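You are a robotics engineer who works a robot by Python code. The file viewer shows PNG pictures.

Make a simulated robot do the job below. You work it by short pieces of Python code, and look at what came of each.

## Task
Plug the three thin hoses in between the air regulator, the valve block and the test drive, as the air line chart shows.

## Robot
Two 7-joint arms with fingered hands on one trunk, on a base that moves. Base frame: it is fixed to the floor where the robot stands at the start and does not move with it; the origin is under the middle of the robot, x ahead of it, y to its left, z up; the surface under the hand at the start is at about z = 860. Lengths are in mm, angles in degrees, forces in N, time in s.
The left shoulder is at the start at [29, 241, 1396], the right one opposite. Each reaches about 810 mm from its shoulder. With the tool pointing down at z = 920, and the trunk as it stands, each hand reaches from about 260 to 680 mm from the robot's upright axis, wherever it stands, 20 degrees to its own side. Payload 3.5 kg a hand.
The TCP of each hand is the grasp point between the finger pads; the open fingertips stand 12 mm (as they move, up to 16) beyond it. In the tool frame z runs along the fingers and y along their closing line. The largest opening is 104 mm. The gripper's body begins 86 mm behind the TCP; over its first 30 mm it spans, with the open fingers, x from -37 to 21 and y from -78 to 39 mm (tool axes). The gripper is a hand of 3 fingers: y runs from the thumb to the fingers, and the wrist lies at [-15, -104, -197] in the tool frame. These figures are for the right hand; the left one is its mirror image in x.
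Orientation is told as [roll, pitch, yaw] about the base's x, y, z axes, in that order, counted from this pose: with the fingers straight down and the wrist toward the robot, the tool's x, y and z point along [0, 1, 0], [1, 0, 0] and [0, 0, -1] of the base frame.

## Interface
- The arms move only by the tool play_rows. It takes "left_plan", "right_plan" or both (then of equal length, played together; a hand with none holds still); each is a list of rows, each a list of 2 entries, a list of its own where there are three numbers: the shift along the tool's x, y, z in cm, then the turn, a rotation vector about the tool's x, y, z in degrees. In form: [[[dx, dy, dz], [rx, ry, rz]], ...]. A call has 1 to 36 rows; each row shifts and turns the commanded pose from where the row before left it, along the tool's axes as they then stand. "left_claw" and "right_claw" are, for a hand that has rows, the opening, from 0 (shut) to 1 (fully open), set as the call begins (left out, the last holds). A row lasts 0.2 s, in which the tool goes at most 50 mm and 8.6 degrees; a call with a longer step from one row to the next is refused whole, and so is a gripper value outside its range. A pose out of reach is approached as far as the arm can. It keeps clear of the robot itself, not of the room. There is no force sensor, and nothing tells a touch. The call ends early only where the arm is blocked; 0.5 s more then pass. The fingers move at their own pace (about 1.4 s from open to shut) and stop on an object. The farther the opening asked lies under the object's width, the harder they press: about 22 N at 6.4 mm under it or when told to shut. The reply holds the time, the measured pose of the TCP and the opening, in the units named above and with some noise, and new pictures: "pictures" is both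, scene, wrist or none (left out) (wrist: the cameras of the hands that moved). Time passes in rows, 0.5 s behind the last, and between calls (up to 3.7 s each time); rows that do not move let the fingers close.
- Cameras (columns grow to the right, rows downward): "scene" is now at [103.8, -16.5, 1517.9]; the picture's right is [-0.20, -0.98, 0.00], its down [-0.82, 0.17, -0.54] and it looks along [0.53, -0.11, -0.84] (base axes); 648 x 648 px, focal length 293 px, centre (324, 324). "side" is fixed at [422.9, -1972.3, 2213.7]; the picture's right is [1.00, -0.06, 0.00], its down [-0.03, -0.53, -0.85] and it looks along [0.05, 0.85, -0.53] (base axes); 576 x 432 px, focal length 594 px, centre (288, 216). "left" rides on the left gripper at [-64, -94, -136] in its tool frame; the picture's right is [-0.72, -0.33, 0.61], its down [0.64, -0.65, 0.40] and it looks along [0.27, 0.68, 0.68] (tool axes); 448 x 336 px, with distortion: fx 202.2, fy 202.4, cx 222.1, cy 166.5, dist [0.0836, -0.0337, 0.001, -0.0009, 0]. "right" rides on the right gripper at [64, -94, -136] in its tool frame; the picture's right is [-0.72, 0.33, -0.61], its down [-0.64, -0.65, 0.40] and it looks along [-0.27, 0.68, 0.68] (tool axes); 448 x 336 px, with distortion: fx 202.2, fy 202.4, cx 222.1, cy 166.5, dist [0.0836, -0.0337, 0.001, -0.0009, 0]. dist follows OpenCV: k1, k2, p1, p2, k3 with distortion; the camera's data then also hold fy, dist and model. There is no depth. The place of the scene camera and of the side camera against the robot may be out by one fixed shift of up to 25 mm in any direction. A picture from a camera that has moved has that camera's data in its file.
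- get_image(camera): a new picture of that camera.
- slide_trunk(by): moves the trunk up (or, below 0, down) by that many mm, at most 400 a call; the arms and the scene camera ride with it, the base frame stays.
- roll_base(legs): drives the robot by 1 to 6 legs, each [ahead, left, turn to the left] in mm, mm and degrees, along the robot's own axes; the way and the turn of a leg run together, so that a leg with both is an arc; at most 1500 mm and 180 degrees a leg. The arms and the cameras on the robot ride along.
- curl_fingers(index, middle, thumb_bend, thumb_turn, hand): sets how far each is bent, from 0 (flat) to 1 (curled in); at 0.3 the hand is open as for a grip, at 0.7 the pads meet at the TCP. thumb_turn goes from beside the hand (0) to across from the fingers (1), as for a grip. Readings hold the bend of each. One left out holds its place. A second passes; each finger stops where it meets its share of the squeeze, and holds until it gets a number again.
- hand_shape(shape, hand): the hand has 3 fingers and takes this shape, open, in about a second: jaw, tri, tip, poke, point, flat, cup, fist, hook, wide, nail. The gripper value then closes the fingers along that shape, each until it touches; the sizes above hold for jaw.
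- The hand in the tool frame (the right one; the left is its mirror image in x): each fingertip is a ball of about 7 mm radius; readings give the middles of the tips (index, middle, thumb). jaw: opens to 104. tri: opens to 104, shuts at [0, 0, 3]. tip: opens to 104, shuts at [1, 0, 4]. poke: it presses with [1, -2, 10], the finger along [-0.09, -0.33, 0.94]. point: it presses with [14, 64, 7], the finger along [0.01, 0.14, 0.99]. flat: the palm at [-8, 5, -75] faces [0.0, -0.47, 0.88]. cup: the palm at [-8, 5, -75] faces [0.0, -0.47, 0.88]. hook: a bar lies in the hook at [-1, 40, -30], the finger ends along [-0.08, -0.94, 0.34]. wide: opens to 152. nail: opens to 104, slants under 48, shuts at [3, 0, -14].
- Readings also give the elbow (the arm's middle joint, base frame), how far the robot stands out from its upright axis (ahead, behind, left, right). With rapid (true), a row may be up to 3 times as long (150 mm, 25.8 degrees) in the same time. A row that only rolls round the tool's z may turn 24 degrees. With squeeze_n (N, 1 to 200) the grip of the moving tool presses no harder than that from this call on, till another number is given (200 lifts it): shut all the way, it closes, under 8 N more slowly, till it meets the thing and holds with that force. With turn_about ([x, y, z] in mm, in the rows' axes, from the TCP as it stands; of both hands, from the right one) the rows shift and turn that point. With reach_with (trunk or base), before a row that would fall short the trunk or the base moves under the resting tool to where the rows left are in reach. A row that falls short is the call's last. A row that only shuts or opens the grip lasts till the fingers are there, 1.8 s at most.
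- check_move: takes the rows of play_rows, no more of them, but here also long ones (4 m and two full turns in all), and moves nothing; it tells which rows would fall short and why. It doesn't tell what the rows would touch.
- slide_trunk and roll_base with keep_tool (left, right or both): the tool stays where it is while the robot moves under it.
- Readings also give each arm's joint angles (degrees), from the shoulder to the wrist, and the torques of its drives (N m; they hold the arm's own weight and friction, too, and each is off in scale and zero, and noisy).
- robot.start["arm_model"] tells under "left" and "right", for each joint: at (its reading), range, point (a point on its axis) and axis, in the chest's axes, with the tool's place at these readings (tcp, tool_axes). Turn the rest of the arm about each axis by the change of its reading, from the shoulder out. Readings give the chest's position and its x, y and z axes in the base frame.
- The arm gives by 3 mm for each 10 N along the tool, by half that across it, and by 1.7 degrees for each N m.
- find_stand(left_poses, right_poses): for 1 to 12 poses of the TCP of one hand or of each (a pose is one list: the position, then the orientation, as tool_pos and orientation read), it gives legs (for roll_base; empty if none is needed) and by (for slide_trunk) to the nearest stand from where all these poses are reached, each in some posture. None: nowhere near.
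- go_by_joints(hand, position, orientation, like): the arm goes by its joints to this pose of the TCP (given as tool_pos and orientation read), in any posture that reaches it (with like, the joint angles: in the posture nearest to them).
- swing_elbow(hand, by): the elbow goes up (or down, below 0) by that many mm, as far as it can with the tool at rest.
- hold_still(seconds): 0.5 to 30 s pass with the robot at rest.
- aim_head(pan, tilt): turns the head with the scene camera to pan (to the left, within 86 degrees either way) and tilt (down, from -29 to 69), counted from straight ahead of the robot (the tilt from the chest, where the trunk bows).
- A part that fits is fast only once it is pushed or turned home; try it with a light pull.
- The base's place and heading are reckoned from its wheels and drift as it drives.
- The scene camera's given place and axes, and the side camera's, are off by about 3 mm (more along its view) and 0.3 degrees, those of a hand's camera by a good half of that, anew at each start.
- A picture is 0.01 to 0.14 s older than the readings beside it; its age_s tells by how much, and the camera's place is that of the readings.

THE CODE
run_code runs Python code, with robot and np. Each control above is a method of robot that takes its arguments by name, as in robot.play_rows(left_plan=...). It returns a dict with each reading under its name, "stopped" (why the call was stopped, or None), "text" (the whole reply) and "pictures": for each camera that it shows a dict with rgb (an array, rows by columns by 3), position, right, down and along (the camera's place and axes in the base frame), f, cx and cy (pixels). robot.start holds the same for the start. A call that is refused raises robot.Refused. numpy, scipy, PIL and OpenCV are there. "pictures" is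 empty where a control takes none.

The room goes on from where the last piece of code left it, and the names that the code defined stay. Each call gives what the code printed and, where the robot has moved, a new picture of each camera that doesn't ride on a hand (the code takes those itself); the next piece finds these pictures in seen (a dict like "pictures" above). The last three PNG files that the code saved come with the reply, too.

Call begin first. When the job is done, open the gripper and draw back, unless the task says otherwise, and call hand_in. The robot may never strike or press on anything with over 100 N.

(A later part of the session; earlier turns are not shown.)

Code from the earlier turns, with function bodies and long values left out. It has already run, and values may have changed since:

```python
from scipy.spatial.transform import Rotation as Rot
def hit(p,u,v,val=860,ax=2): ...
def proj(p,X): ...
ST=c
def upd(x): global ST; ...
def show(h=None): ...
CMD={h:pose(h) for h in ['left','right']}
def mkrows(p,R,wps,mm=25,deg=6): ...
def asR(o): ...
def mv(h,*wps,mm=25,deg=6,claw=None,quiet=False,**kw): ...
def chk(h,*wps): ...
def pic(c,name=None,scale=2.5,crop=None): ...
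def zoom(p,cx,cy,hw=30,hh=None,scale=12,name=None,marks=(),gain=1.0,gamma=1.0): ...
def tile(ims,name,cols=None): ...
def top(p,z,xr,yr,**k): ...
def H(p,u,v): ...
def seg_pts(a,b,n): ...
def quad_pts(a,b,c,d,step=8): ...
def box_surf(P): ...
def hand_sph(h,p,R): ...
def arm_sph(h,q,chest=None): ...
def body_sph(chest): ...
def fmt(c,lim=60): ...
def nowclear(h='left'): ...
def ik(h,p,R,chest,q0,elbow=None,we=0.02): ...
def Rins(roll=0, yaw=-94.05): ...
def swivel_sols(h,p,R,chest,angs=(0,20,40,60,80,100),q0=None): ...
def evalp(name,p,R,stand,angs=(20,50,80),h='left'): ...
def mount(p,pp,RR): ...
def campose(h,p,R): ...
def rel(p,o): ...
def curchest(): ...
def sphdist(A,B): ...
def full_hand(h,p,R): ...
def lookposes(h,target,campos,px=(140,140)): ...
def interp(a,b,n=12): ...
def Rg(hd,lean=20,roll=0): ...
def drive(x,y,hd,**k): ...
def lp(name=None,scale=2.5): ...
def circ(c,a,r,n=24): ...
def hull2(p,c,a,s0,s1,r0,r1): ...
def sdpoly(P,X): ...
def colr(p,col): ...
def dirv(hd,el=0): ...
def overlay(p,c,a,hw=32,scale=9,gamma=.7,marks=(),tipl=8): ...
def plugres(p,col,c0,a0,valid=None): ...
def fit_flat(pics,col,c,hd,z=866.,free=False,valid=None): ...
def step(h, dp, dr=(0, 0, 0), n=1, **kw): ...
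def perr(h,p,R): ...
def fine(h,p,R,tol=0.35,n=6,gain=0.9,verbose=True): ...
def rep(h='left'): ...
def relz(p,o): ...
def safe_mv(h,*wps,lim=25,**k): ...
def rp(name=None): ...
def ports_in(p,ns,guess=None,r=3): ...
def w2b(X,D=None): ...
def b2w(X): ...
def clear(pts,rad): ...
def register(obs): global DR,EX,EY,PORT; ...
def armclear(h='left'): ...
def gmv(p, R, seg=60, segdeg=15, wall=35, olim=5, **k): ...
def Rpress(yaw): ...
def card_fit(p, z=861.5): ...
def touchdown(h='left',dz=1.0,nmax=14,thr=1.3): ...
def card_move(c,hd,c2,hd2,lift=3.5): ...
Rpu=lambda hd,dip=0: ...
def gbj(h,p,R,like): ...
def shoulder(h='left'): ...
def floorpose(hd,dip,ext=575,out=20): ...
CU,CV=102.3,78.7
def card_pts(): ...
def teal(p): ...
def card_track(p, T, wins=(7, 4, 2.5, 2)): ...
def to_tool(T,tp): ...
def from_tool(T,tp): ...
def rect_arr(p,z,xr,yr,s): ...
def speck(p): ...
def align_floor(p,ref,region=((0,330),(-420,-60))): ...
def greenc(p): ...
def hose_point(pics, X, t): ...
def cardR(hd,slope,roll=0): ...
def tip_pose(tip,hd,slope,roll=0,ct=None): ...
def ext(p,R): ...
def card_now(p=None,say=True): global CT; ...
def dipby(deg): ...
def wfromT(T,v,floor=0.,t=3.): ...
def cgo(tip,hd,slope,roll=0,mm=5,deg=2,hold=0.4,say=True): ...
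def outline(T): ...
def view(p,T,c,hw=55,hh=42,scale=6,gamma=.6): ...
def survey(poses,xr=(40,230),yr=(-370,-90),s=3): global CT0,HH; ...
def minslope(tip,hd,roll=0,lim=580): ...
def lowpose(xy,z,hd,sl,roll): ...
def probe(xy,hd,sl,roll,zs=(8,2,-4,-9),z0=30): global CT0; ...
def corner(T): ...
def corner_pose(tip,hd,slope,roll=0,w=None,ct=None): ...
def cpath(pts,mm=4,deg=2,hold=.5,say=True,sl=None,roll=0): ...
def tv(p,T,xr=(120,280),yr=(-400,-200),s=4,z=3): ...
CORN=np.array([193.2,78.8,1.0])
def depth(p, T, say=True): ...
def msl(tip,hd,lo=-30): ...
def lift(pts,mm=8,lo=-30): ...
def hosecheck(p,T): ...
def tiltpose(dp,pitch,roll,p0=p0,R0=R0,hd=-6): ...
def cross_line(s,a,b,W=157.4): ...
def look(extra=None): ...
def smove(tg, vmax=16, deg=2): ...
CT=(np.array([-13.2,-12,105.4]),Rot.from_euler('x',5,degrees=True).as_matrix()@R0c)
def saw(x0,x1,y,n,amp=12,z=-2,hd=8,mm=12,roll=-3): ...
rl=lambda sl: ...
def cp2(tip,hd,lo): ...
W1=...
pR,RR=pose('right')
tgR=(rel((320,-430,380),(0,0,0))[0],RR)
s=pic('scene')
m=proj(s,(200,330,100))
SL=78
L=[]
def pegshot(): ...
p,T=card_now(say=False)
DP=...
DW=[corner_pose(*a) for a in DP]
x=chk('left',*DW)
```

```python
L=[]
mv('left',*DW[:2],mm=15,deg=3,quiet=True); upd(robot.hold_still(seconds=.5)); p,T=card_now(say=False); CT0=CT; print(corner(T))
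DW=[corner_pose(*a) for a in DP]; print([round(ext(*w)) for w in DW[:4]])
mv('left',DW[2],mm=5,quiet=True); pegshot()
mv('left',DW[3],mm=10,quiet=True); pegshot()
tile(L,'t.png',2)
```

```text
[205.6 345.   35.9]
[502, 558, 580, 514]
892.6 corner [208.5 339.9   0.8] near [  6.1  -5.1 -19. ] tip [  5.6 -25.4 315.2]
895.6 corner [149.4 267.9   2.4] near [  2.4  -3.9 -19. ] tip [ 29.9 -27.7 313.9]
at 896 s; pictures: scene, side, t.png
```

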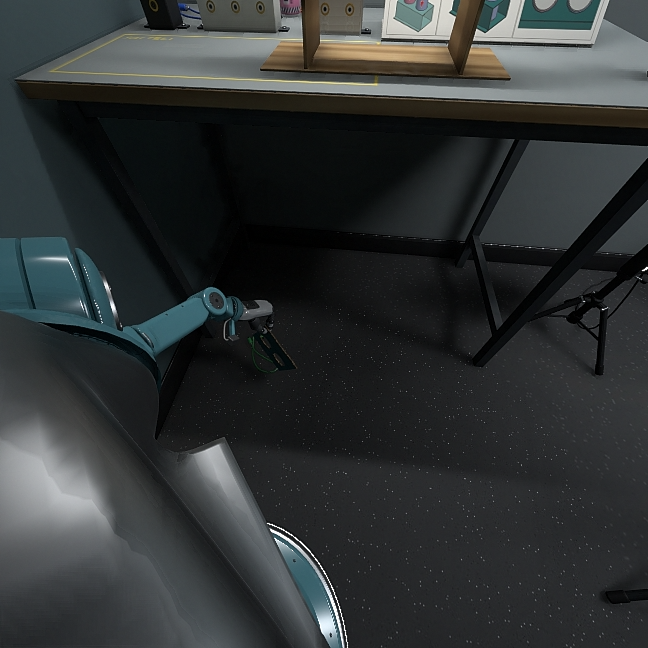

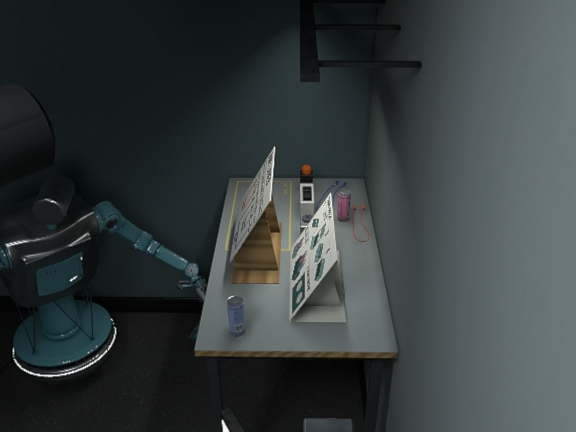

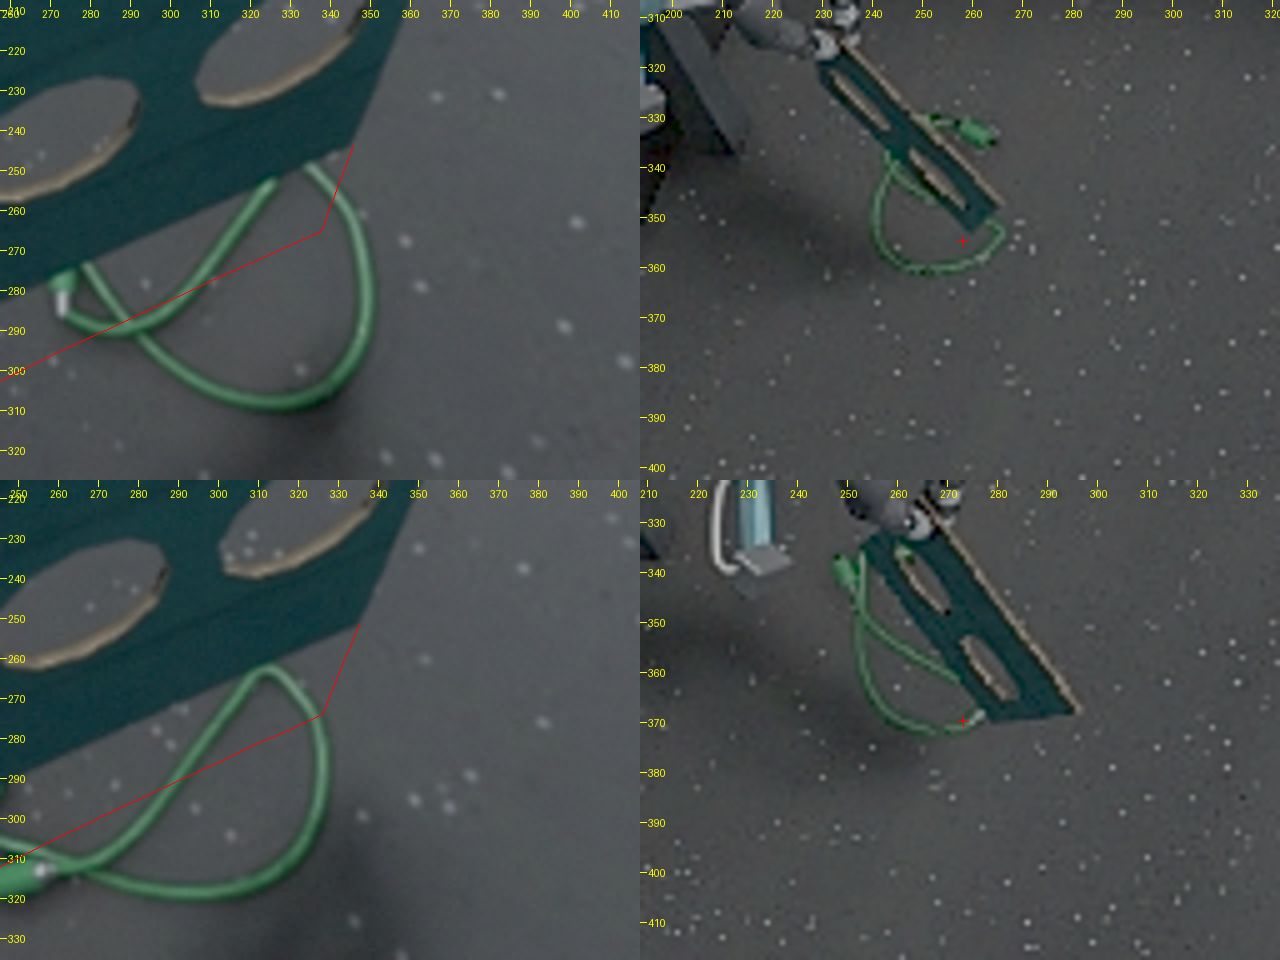

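```python
CT0=CT
DP=[((145,262,4),138,90),((40,165,4),125,88),((-90,85,4),122,85),((-165,10,4),135,82),((-210,-70,4),150,80),((-235,-140,4),165,80),((-245,-195,4),170,80)]
DW=[corner_pose(*a) for a in DP]; print([round(ext(*w)) for w in DW]); x=chk('left',*DW)
L=[]
mv('left',*DW[:3],mm=20,quiet=True); pegshot()
tile(L,'t.png',2)
```

```text
[538, 473, 416, 415, 449, 489, 527]
left hand would fall short: row 13 (row 13: the arm would meet the robot's body; short by 16.0 mm and 3.0 degrees; another posture of the arm reaches the last pose; with reach_with the robot looks for a place from which the rows are in reach)
left fingertips at the last pose, as now bent (base frame): [[-186.0, -213.0, 310.0], [-182.0, -197.0, 309.0], [-196.0, -205.0, 311.0]]
899.6 corner [-110.2   74.3    1.9] near [  3.9  -6.2 -18.3] tip [  6.3 -29.3 315.7]
at 900 s; pictures: scene, side, t.png
```

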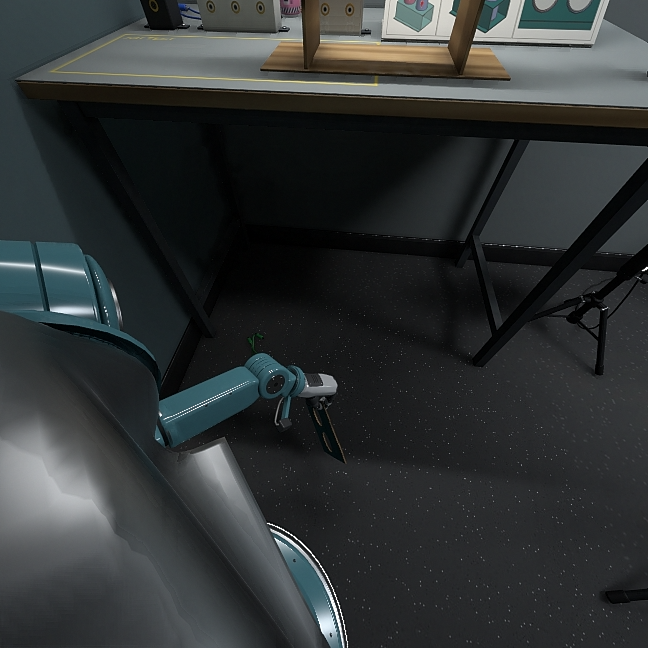

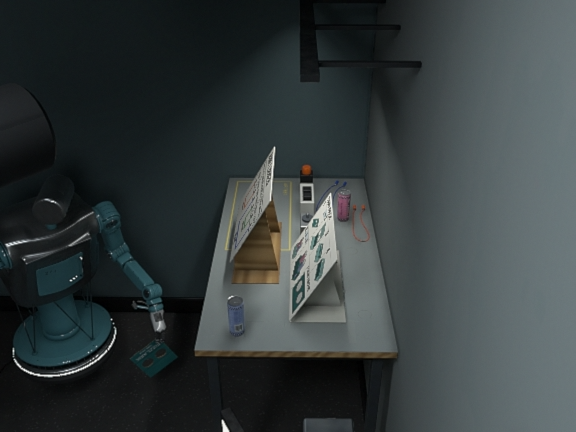

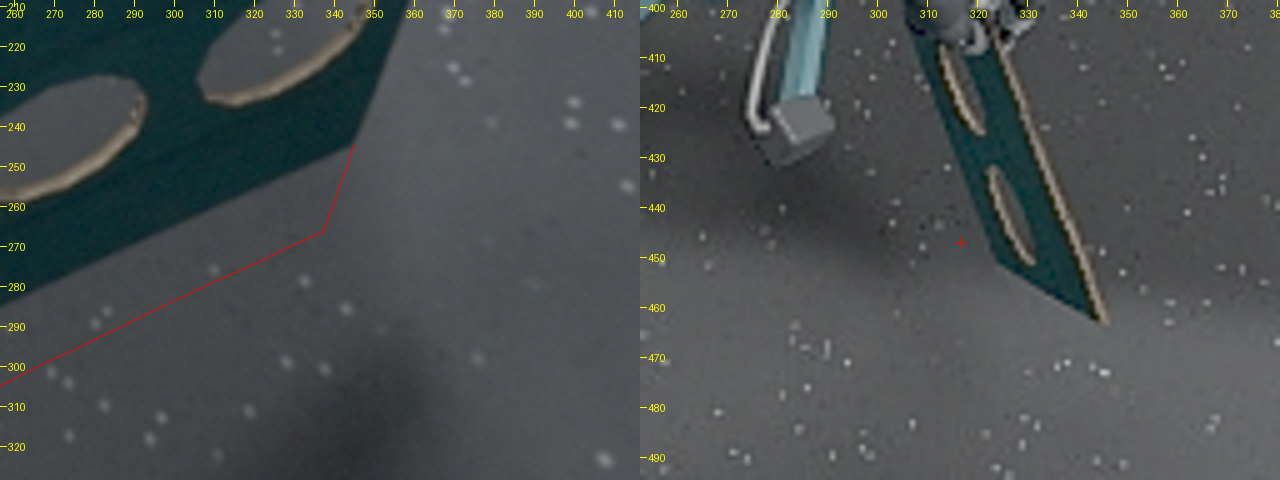

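```python
CT0=CT
mv('left',corner_pose((-100,80,35),122,85),corner_pose((150,270,35),138,92),mm=20,quiet=True); upd(robot.hold_still(seconds=.5))
p,T=card_now(); CT0=CT; print(corner(T),corner(CT))
tv(p,T,xr=(100,340),yr=(220,460),s=4).save('t.png')
```

```text
t 904.2 near [  4.1  -4.2 -17.1] far [-38.2 -20.5 237.1] TIP [121.1 239.3 114.8] slope 91.9 ny 0.68 107 0.26 ext 509
[151.1 269.   34.2] [  4.5 -28.  316.9]
at 904 s; pictures: scene, side, t.png
```

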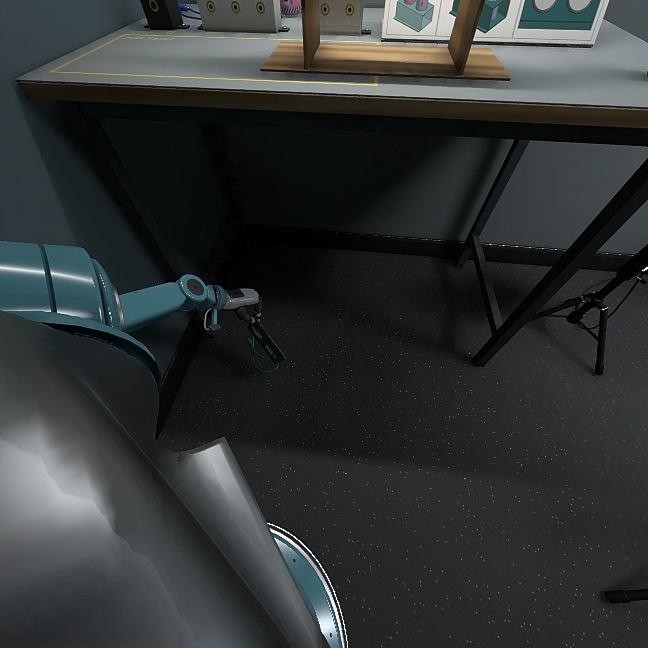

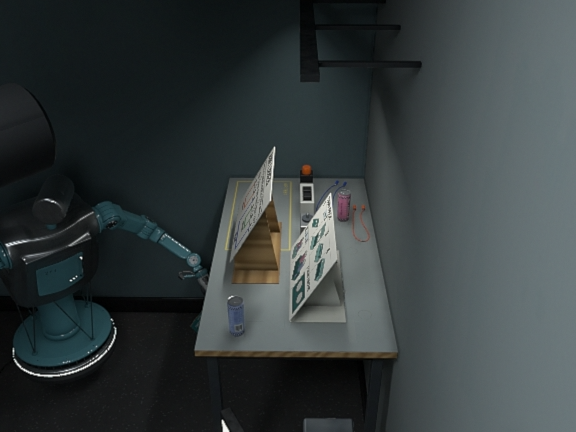

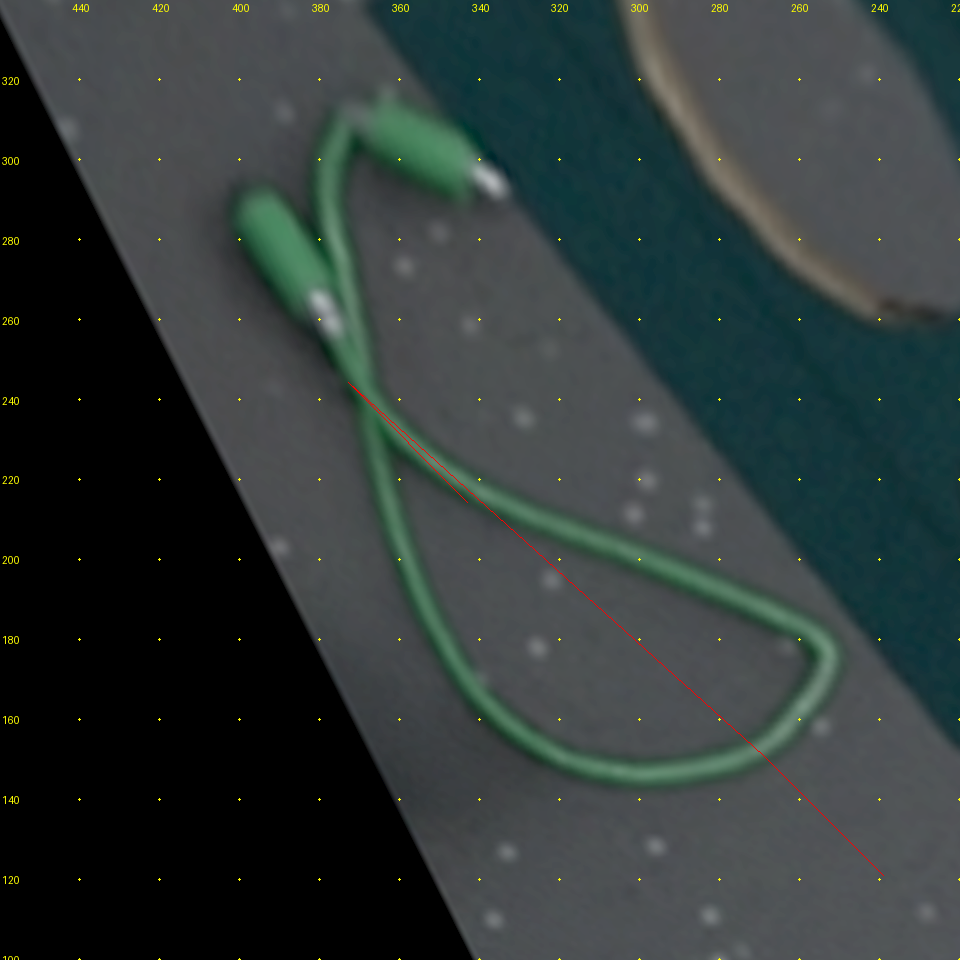

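```python
DP=[((170,286,30),138,93),((170,286,0),138,93),((120,232,0),138,90),((40,150,0),135,88),((-50,60,0),135,86),((-125,-20,0),140,84),((-160,-110,0),160,82),((-170,-215,0),175,82)]
DW=[corner_pose(*a) for a in DP]; print([round(ext(*w)) for w in DW]); x=chk('left',*DW)
assert 'every row is in reach' in x['text']
L=[]
mv('left',DW[0],mm=12,quiet=True); mv('left',DW[1],mm=6,quiet=True)
for w in DW[2:]:
    mv('left',w,mm=14,deg=3,quiet=True)
    p,T=card_now(say=False); c=corner(T); g=hosecheck(p,T); print(ST['clock'],'corner',c,'near',CT[0]+CT[1]@[-CU,-CV,0],'tip',corner(CT),'g',g)
    L.append(view(p,T,c,hw=80,hh=60,scale=3))
    if g<12: print('hose not at the peg'); break
tile(L,'t.png',3)
```

```text
[526, 548, 505, 455, 425, 432, 482, 557]
every row is in reach
left fingertips at the last pose, as now bent (base frame): [[-120.0, -227.0, 308.0], [-117.0, -210.0, 308.0], [-131.0, -219.0, 310.0]]
908.3 corner [136.6 250.3   1.2] near [  3.6  -4.9 -19. ] tip [ 26.5 -29.1 314.2] g 29.0
910.9 corner [ 44.1 153.1  -0.9] near [  3.8  -4.5 -17.5] tip [  6.8 -28.  316.5] g 2.0
hose not at the peg
at 911 s; pictures: scene, side, t.png
```

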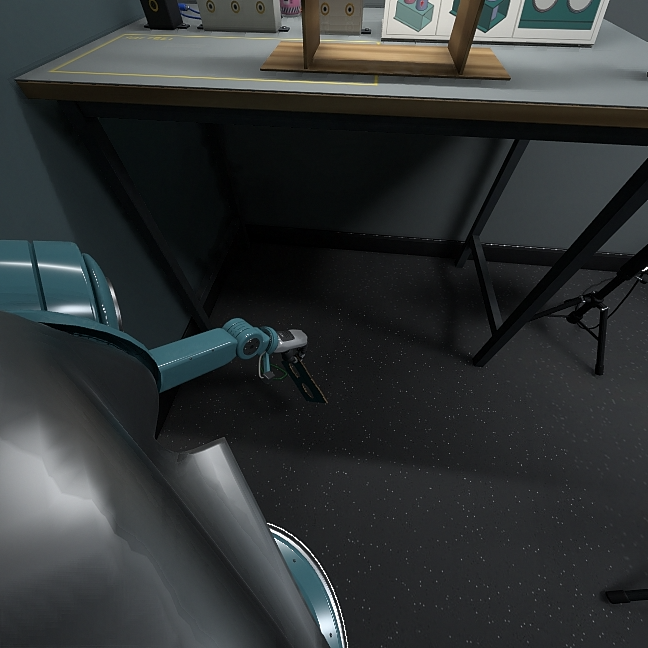

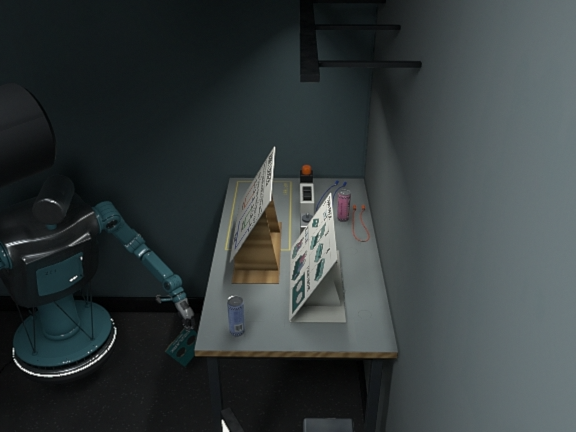

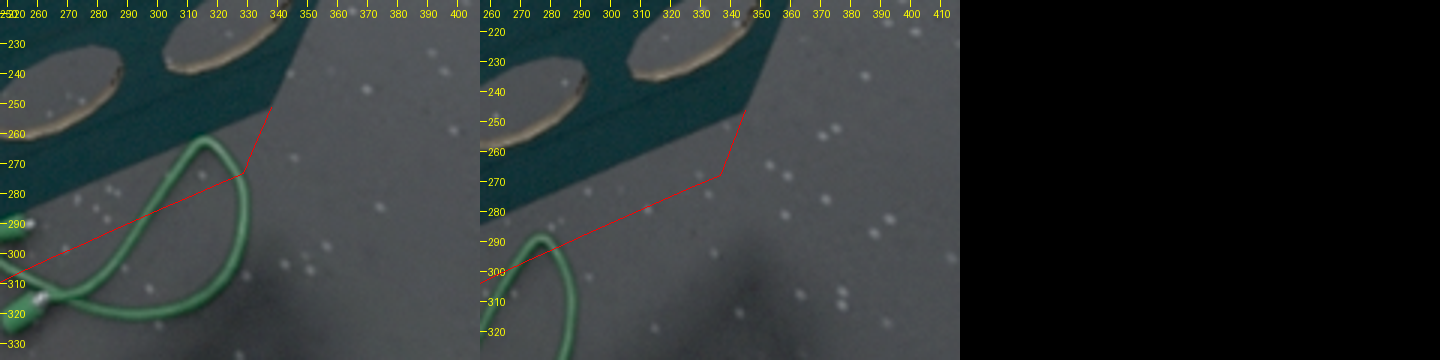

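```python
def loopcentre(p,xr,yr):
    G=greenc(p); Tl=teal(p); yy,xx=np.nonzero((G>14)&(Tl<8)); X=np.array([hit(p,u,v,3) for u,v in zip(xx,yy)])
    return X[(X[:,0]>xr[0])&(X[:,0]<xr[1])&(X[:,1]>yr[0])&(X[:,1]<yr[1])]
mv('left',corner_pose((44,153,30),135,88),corner_pose((135,250,30),138,92),mm=20,quiet=True); upd(robot.hold_still(seconds=.5))
p,T=card_now(say=False); tv(p,T,xr=(80,320),yr=(190,430),s=3).save('t.png')
```

```text
at 914 s; pictures: scene, side, t.png
```

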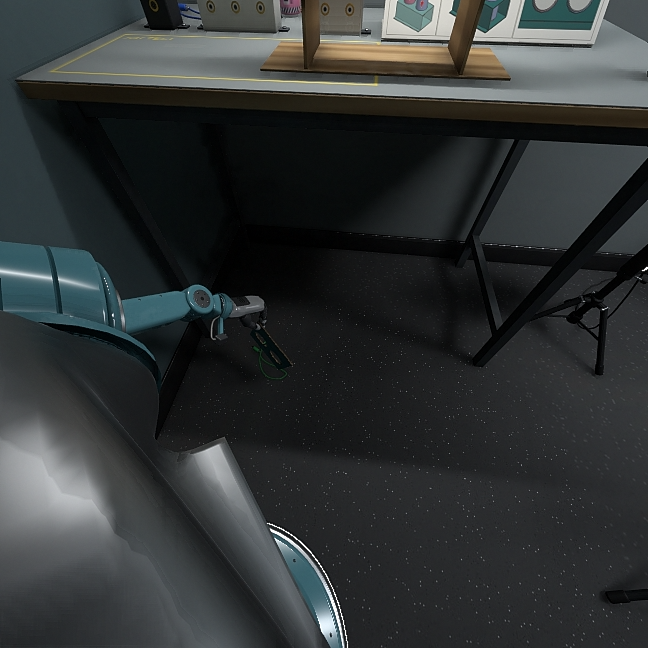

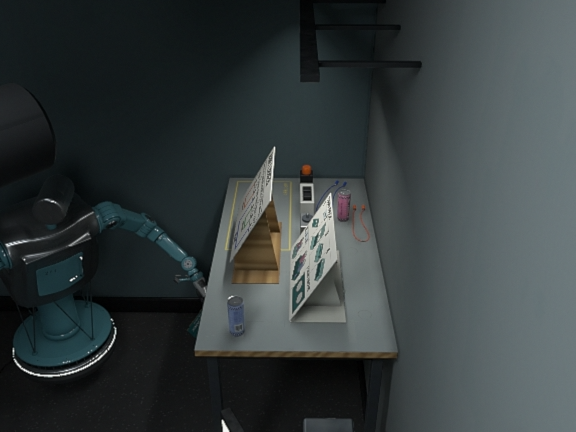

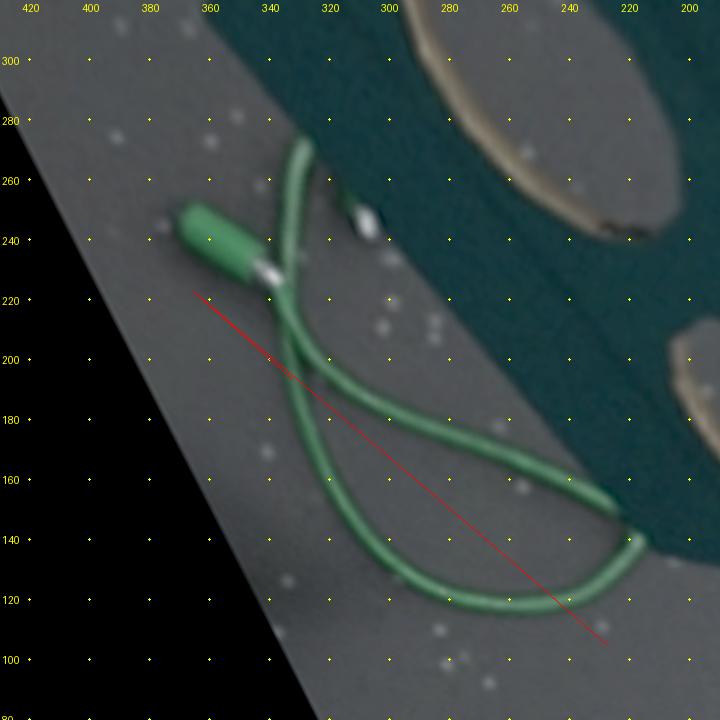

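```python
def peg_pose(tip,hd,slope,a=23):
    Rc=Rot.from_euler('z',hd,degrees=True).as_matrix()@Rot.from_euler('y',slope,degrees=True).as_matrix()@Rot.from_euler('z',-a,degrees=True).as_matrix()
    R=Rc@CT0[1].T; return np.array(tip,float)-R@(CT0[0]+CT0[1]@CORN),R
DP=[((140,252,30),138,90),((140,252,-3.5),138,90),((85,195,-3.5),138,88),((20,128,-3.5),135,86),((-50,60,-3.5),135,85),((-125,-20,-3.5),140,84),((-160,-110,-3.5),160,82),((-170,-215,-3.5),175,82)]
DW=[peg_pose(*a) for a in DP]; print([round(ext(*w)) for w in DW]); x=chk('left',*DW)
assert 'every row is in reach' in x['text']
L=[]
mv('left',DW[0],mm=12,quiet=True); mv('left',DW[1],mm=6,quiet=True)
for w in DW[2:]:
    mv('left',w,mm=14,deg=3,quiet=True)
    p,T=card_now(say=False); c=corner(T); g=hosecheck(p,T); print(ST['clock'],'corner',c,'near',CT[0]+CT[1]@[-CU,-CV,0],'tip',corner(CT),'g',g)
    L.append(view(p,T,c,hw=80,hh=60,scale=3))
    if g<12 or abs(corner(CT)[0])>90: print('stop'); break
tile(L,'t.png',3)
```

```text
[530, 553, 508, 470, 440, 432, 466, 531]
every row is in reach
left fingertips at the last pose, as now bent (base frame): [[-117.0, -199.0, 304.0], [-116.0, -183.0, 302.0], [-129.0, -192.0, 305.0]]
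917.9 corner [130.2 249.8  -1.3] near [  0.   -3.9 -17.7] tip [ 70.5 -34.9 308.2] g 26.0
919.7 corner [ 60.1 176.   -1.2] near [  1.   -5.4 -17.5] tip [ 62.3 -36.1 310.3] g 30.0
921.9 corner [-20.6 110.9  -0.7] near [ -1.1  -1.9 -18.8] tip [ 55.  -42.6 308.8] g 29.0
923.9 corner [-92.1  47.6  -3.8] near [  0.2  -1.6 -15.2] tip [ 71.2 -45.2 309.1] g 29.0
926.2 corner [-144.   -44.    -1.6] near [ -0.4  -3.3 -17.8] tip [ 69.4 -34.9 308.2] g 39.2
929.0 corner [-162.2 -128.1   -2.3] near [ -1.6  -3.2 -16.8] tip [ 86.7 -30.6 305. ] g 39.2
at 929 s; pictures: scene, side, t.png
```

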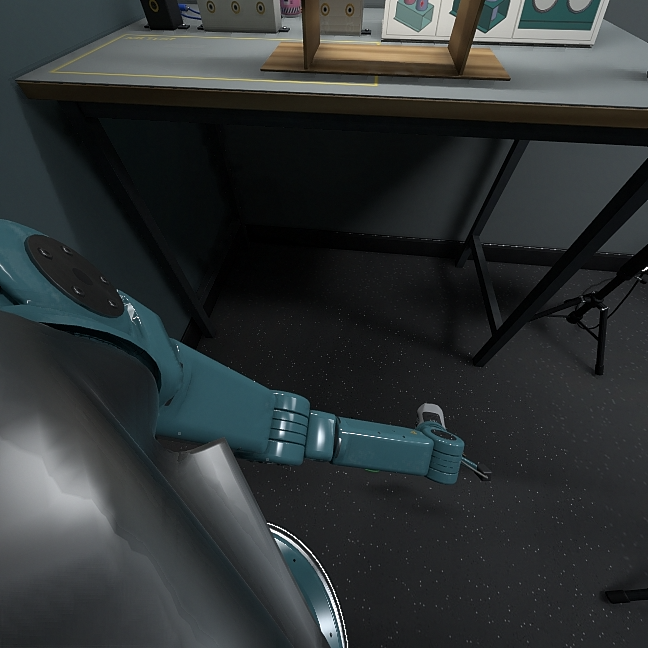

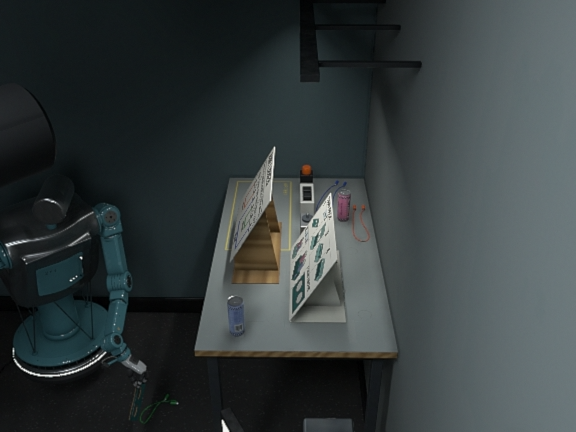

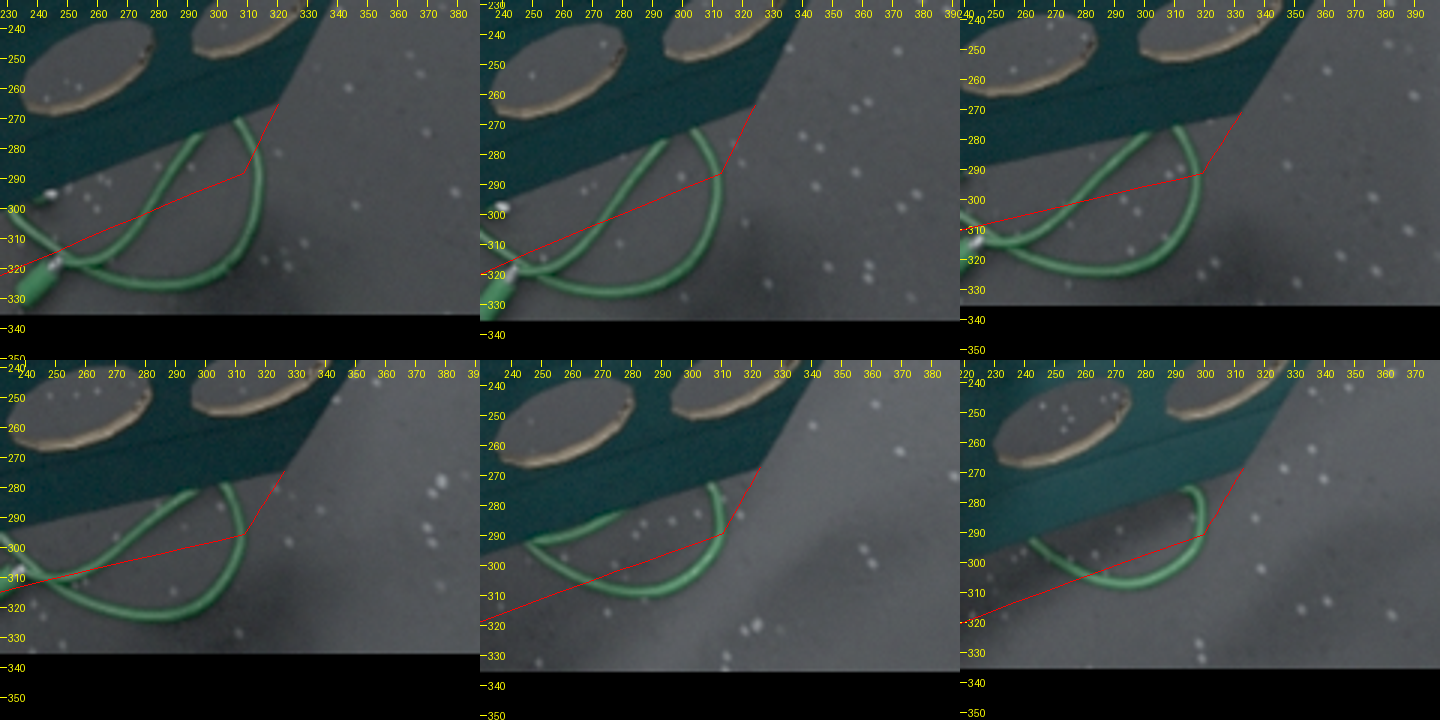

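```python
mv('left',peg_pose((-166,-165,-2),175,82),peg_pose((-166,-160,45),175,82),mm=10,quiet=True); upd(robot.hold_still(seconds=.5))
p,T=card_now(); print(corner(T),corner(CT)); CT0=CT
tile([zoom(p,270,215,80,60,scale=5,gamma=.6),tv(p,T,xr=(-220,60),yr=(-200,120),s=2.5)],'t.png',2); print(ST['left_joint angles'],ST['left_fingertips'])
```

```text
t 932.4 near [  1.3  -2.9 -17.3] far [ -3.1 -23.2 240. ] TIP [-157.5 -158.6  120. ] slope 82.5 ny 0.20 105 0.29 ext 459
[-159.1 -110.9   42.6] [ 50.9 -25.5 313.1]
[35.1, 8.2, -43.5, 87.7, -22.8, -81.0, 91.3] [[-6.0, 1.7, 3.3], [10.9, 5.4, 4.2], [0.0, -7.4, 1.8]]
at 932 s; pictures: scene, side, t.png
```

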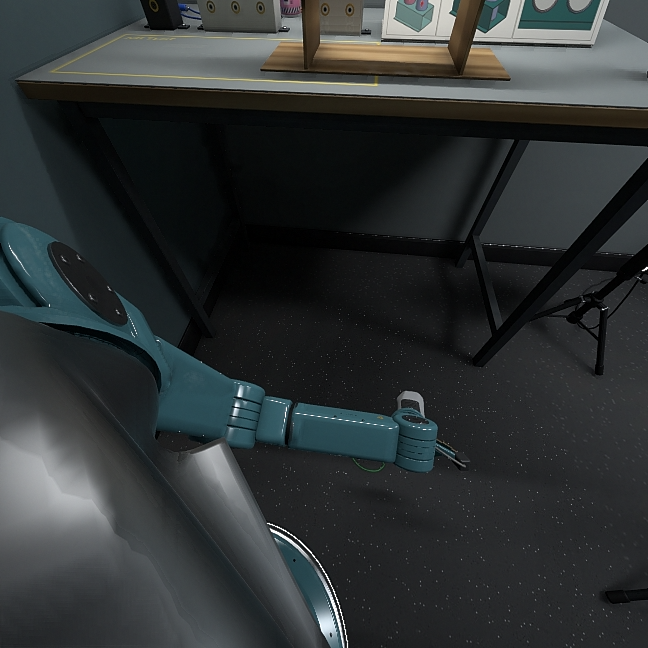

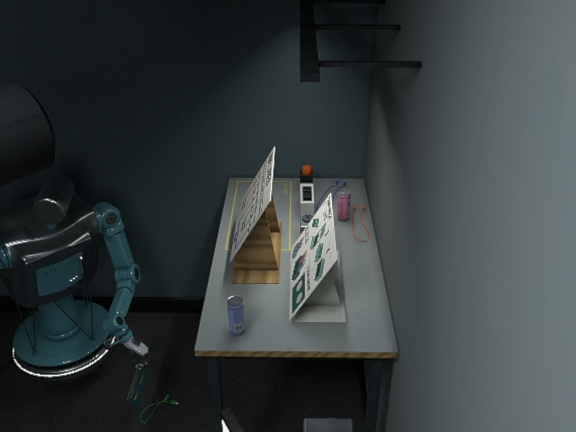

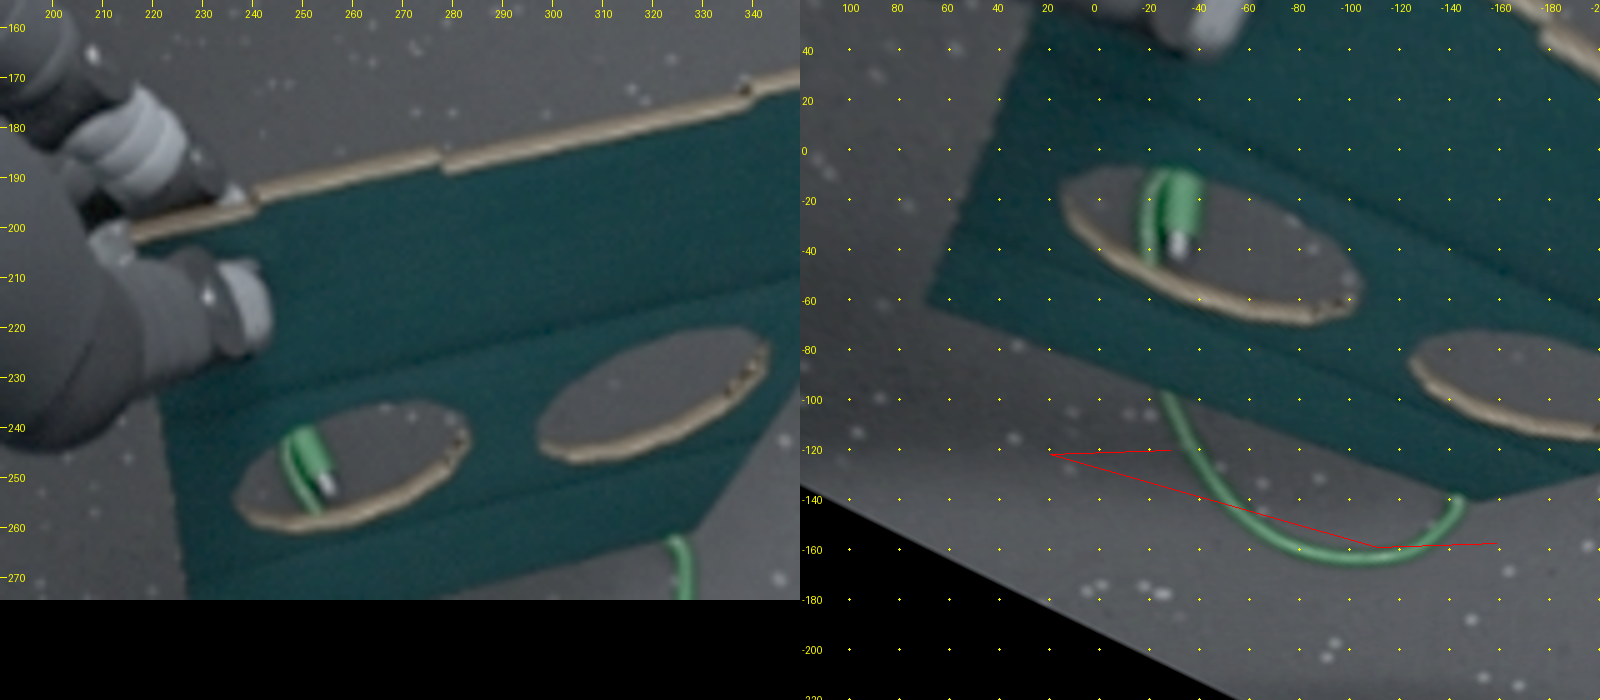

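```python
W2=[corner_pose((-80,-30,70),130,85),corner_pose((30,60,70),80,85),corner_pose((80,120,70),30,80),corner_pose((120,130,90),0,50),corner_pose((170,80,130),-20,20),corner_pose((80,-110,130),-50,20),corner_pose((-100,-200,130),-78,20)]
print([round(ext(*w)) for w in W2]); x=chk('left',*W2)
assert 'every row is in reach' in x['text']
for w in W2: mv('left',w,mm=20,deg=5,quiet=True)
show('left'); p,T=card_now(); CT0=CT; print(corner(CT))
r=drive(-425,240,-40,keep_tool='left'); print(r['stopped'],fmt(armclear(),200),shoulder(),shoulder('right'))
upd(robot.aim_head(pan=-10,tilt=55)); p,T=card_now()
top(p,3,(-200,60),(-200,100),s=3,grid=20,gamma=.6).save('t.png')
```

```text
[388, 463, 496, 390, 487, 488, 489]
every row is in reach
left fingertips at the last pose, as now bent (base frame): [[-154.0, 97.0, 228.0], [-170.0, 92.0, 225.0], [-159.0, 93.0, 238.0]]
left [-161.3, 96.7, 231.2] [3.3, 66.0, 114.6] w 0.0 q [48.9, 36.0, -123.2, 77.1, -41.6, -47.4, -50.3] elb [-86.8, 254.2, 648.4]
 base [-557.8, 194.1, -49.7] chest [-448.9, 67.5, 904.8] [0.5686, -0.6725, -0.4738] out [385.0, 240.0, 475.0, 595.0] t 947.3
t 947.3 near [ -1.9  -5.7 -19.5] far [ -8.4   1.  238.5] TIP [ -75.6 -103.3  133.2] slope 25.5 ny -0.40 107 0.25 ext 490
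[ 45.1   3.6 311.9]
left [-158.9, 97.5, 231.6] [3.3, 66.1, 114.6] w 0.0 q [46.6, 22.1, -123.1, 75.3, -32.0, -53.3, -63.6] elb [-45.1, 288.2, 617.9]
right [-525.3, -310.2, 380.9] [0.7, 10.1, -21.9] w 8.9 q [-31.7, 71.3, -1.0, 107.3, 36.5, -11.7, 17.2] elb [-740.4, -238.0, 821.1]
 base [-462.3, 227.3, -43.2] chest [-342.0, 110.4, 907.3] [0.6416, -0.6036, -0.4733] out [385.0, 240.0, 410.0, 594.0] t 949.9
None {} [-164.6  273.7  897.8] [-494.   -76.8  898. ]
t 951.6 near [  0.3  -5.8 -18.6] far [ -5.7  -0.5 239.5] TIP [ -74.9 -104.9  135.2] slope 25.1 ny -0.39 107 0.24 ext 497
at 952 s; pictures: scene, side, t.png
```

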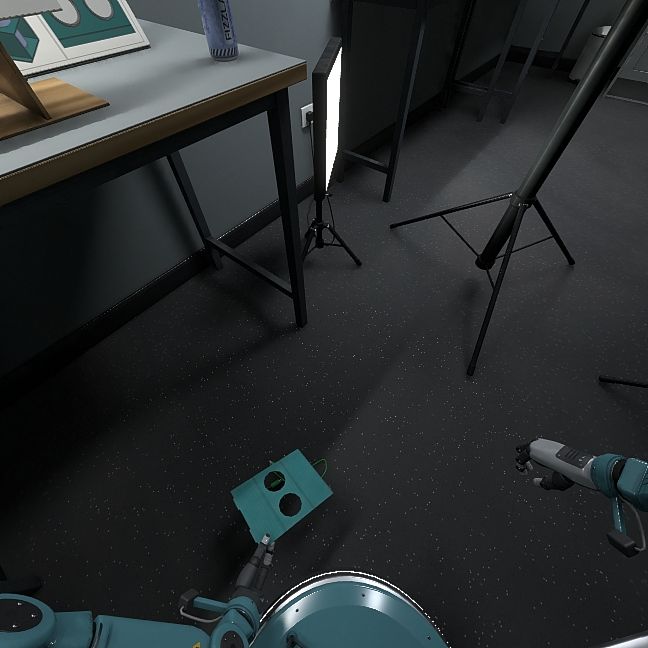

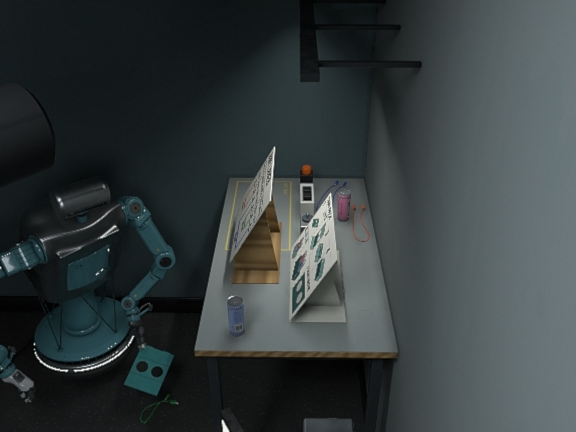

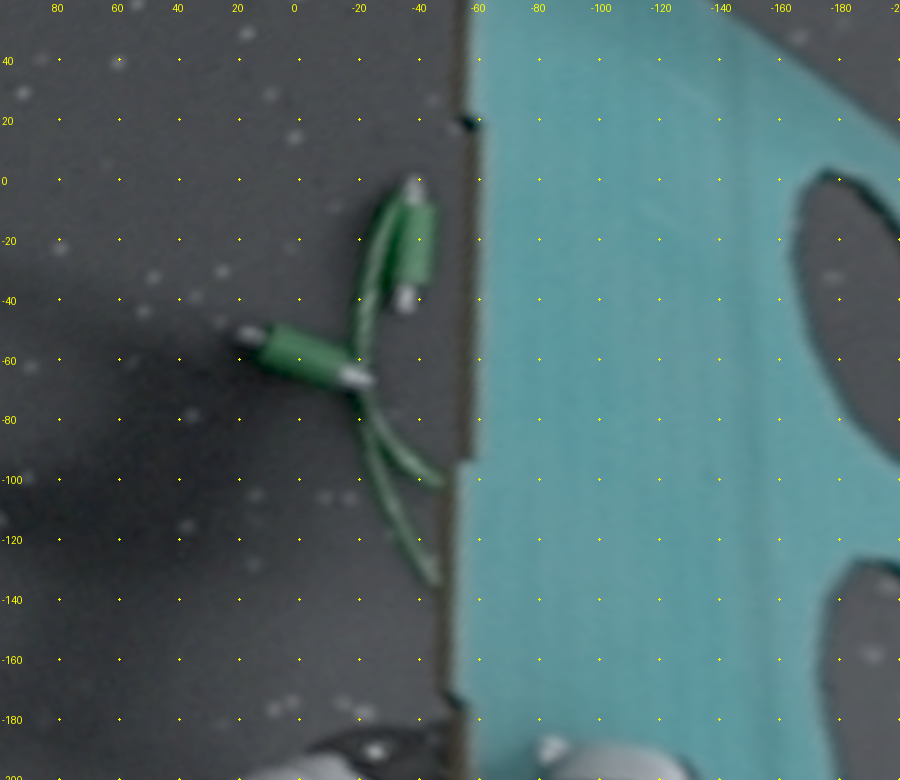

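```python
def ok(h,*w):
    p_,R_=CMD[h]; rows,_,_=mkrows(p_,R_,[(a[0],asR(a[1])) for a in w],45,8)
    if len(rows)>36: rows,_,_=mkrows(p_,R_,[(a[0],asR(a[1])) for a in w],150,30)
    t=robot.check_move(**{h+'_plan':rows})['text']
    if 'every row is in reach' not in t: print(t[:220]); return False
    return True
HH=[]
for q in [(-120,-330,215,-85,12),(-10,-310,215,-72,12),(-30,-90,60,-72,27),(-130,-90,50,-85,27)]:
    if ok('left',corner_pose(q[:3],q[3],q[4])):
        p,T=cpath([q],mm=18,deg=3); HH.append(p)
HH=[align_floor(q,HH[0],((-300,100),(-300,100))) for q in HH]
tile([top(q,3,(-200,30),(-180,60),s=3,grid=20,gamma=.6) for q in HH],'t.png',2)
```

```text
t 954.2 corner [-122.6 -331.6  218.2] sl 12 edges u 0.17 v 0.11 near [ -1.3  -5.8 -18.8] tip [ 46.    0.3 312.6]
t 955.9 corner [ -15.5 -311.1  218. ] sl 12 edges u 0.17 v 0.12 near [ -0.2  -7.3 -20.7] tip [ 47.9  -0.4 310.6]
t 959.2 corner [-31.2 -91.5  61.6] sl 27 edges u 0.40 v 0.22 near [ -1.2  -6.3 -18.9] tip [ 45.9   2.4 312.5]
t 961.2 corner [-140.1  -94.3   53.3] sl 27 edges u 0.36 v 0.28 near [ -0.3  -6.9 -18.8] tip [ 56.3  -0.5 311.2]
align 164 [-0. -0.  0. -0.  0.  0.]
align 87 [ 1.02 -0.91  1.43  0.07  0.12  0.19]
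align 42 [-0.12 -1.07 -1.76  0.02  0.11  0.04]
align 58 [-1.07 -2.86 -1.83 -0.03 -0.06  0.09]
at 961 s; pictures: scene, side, t.png
```

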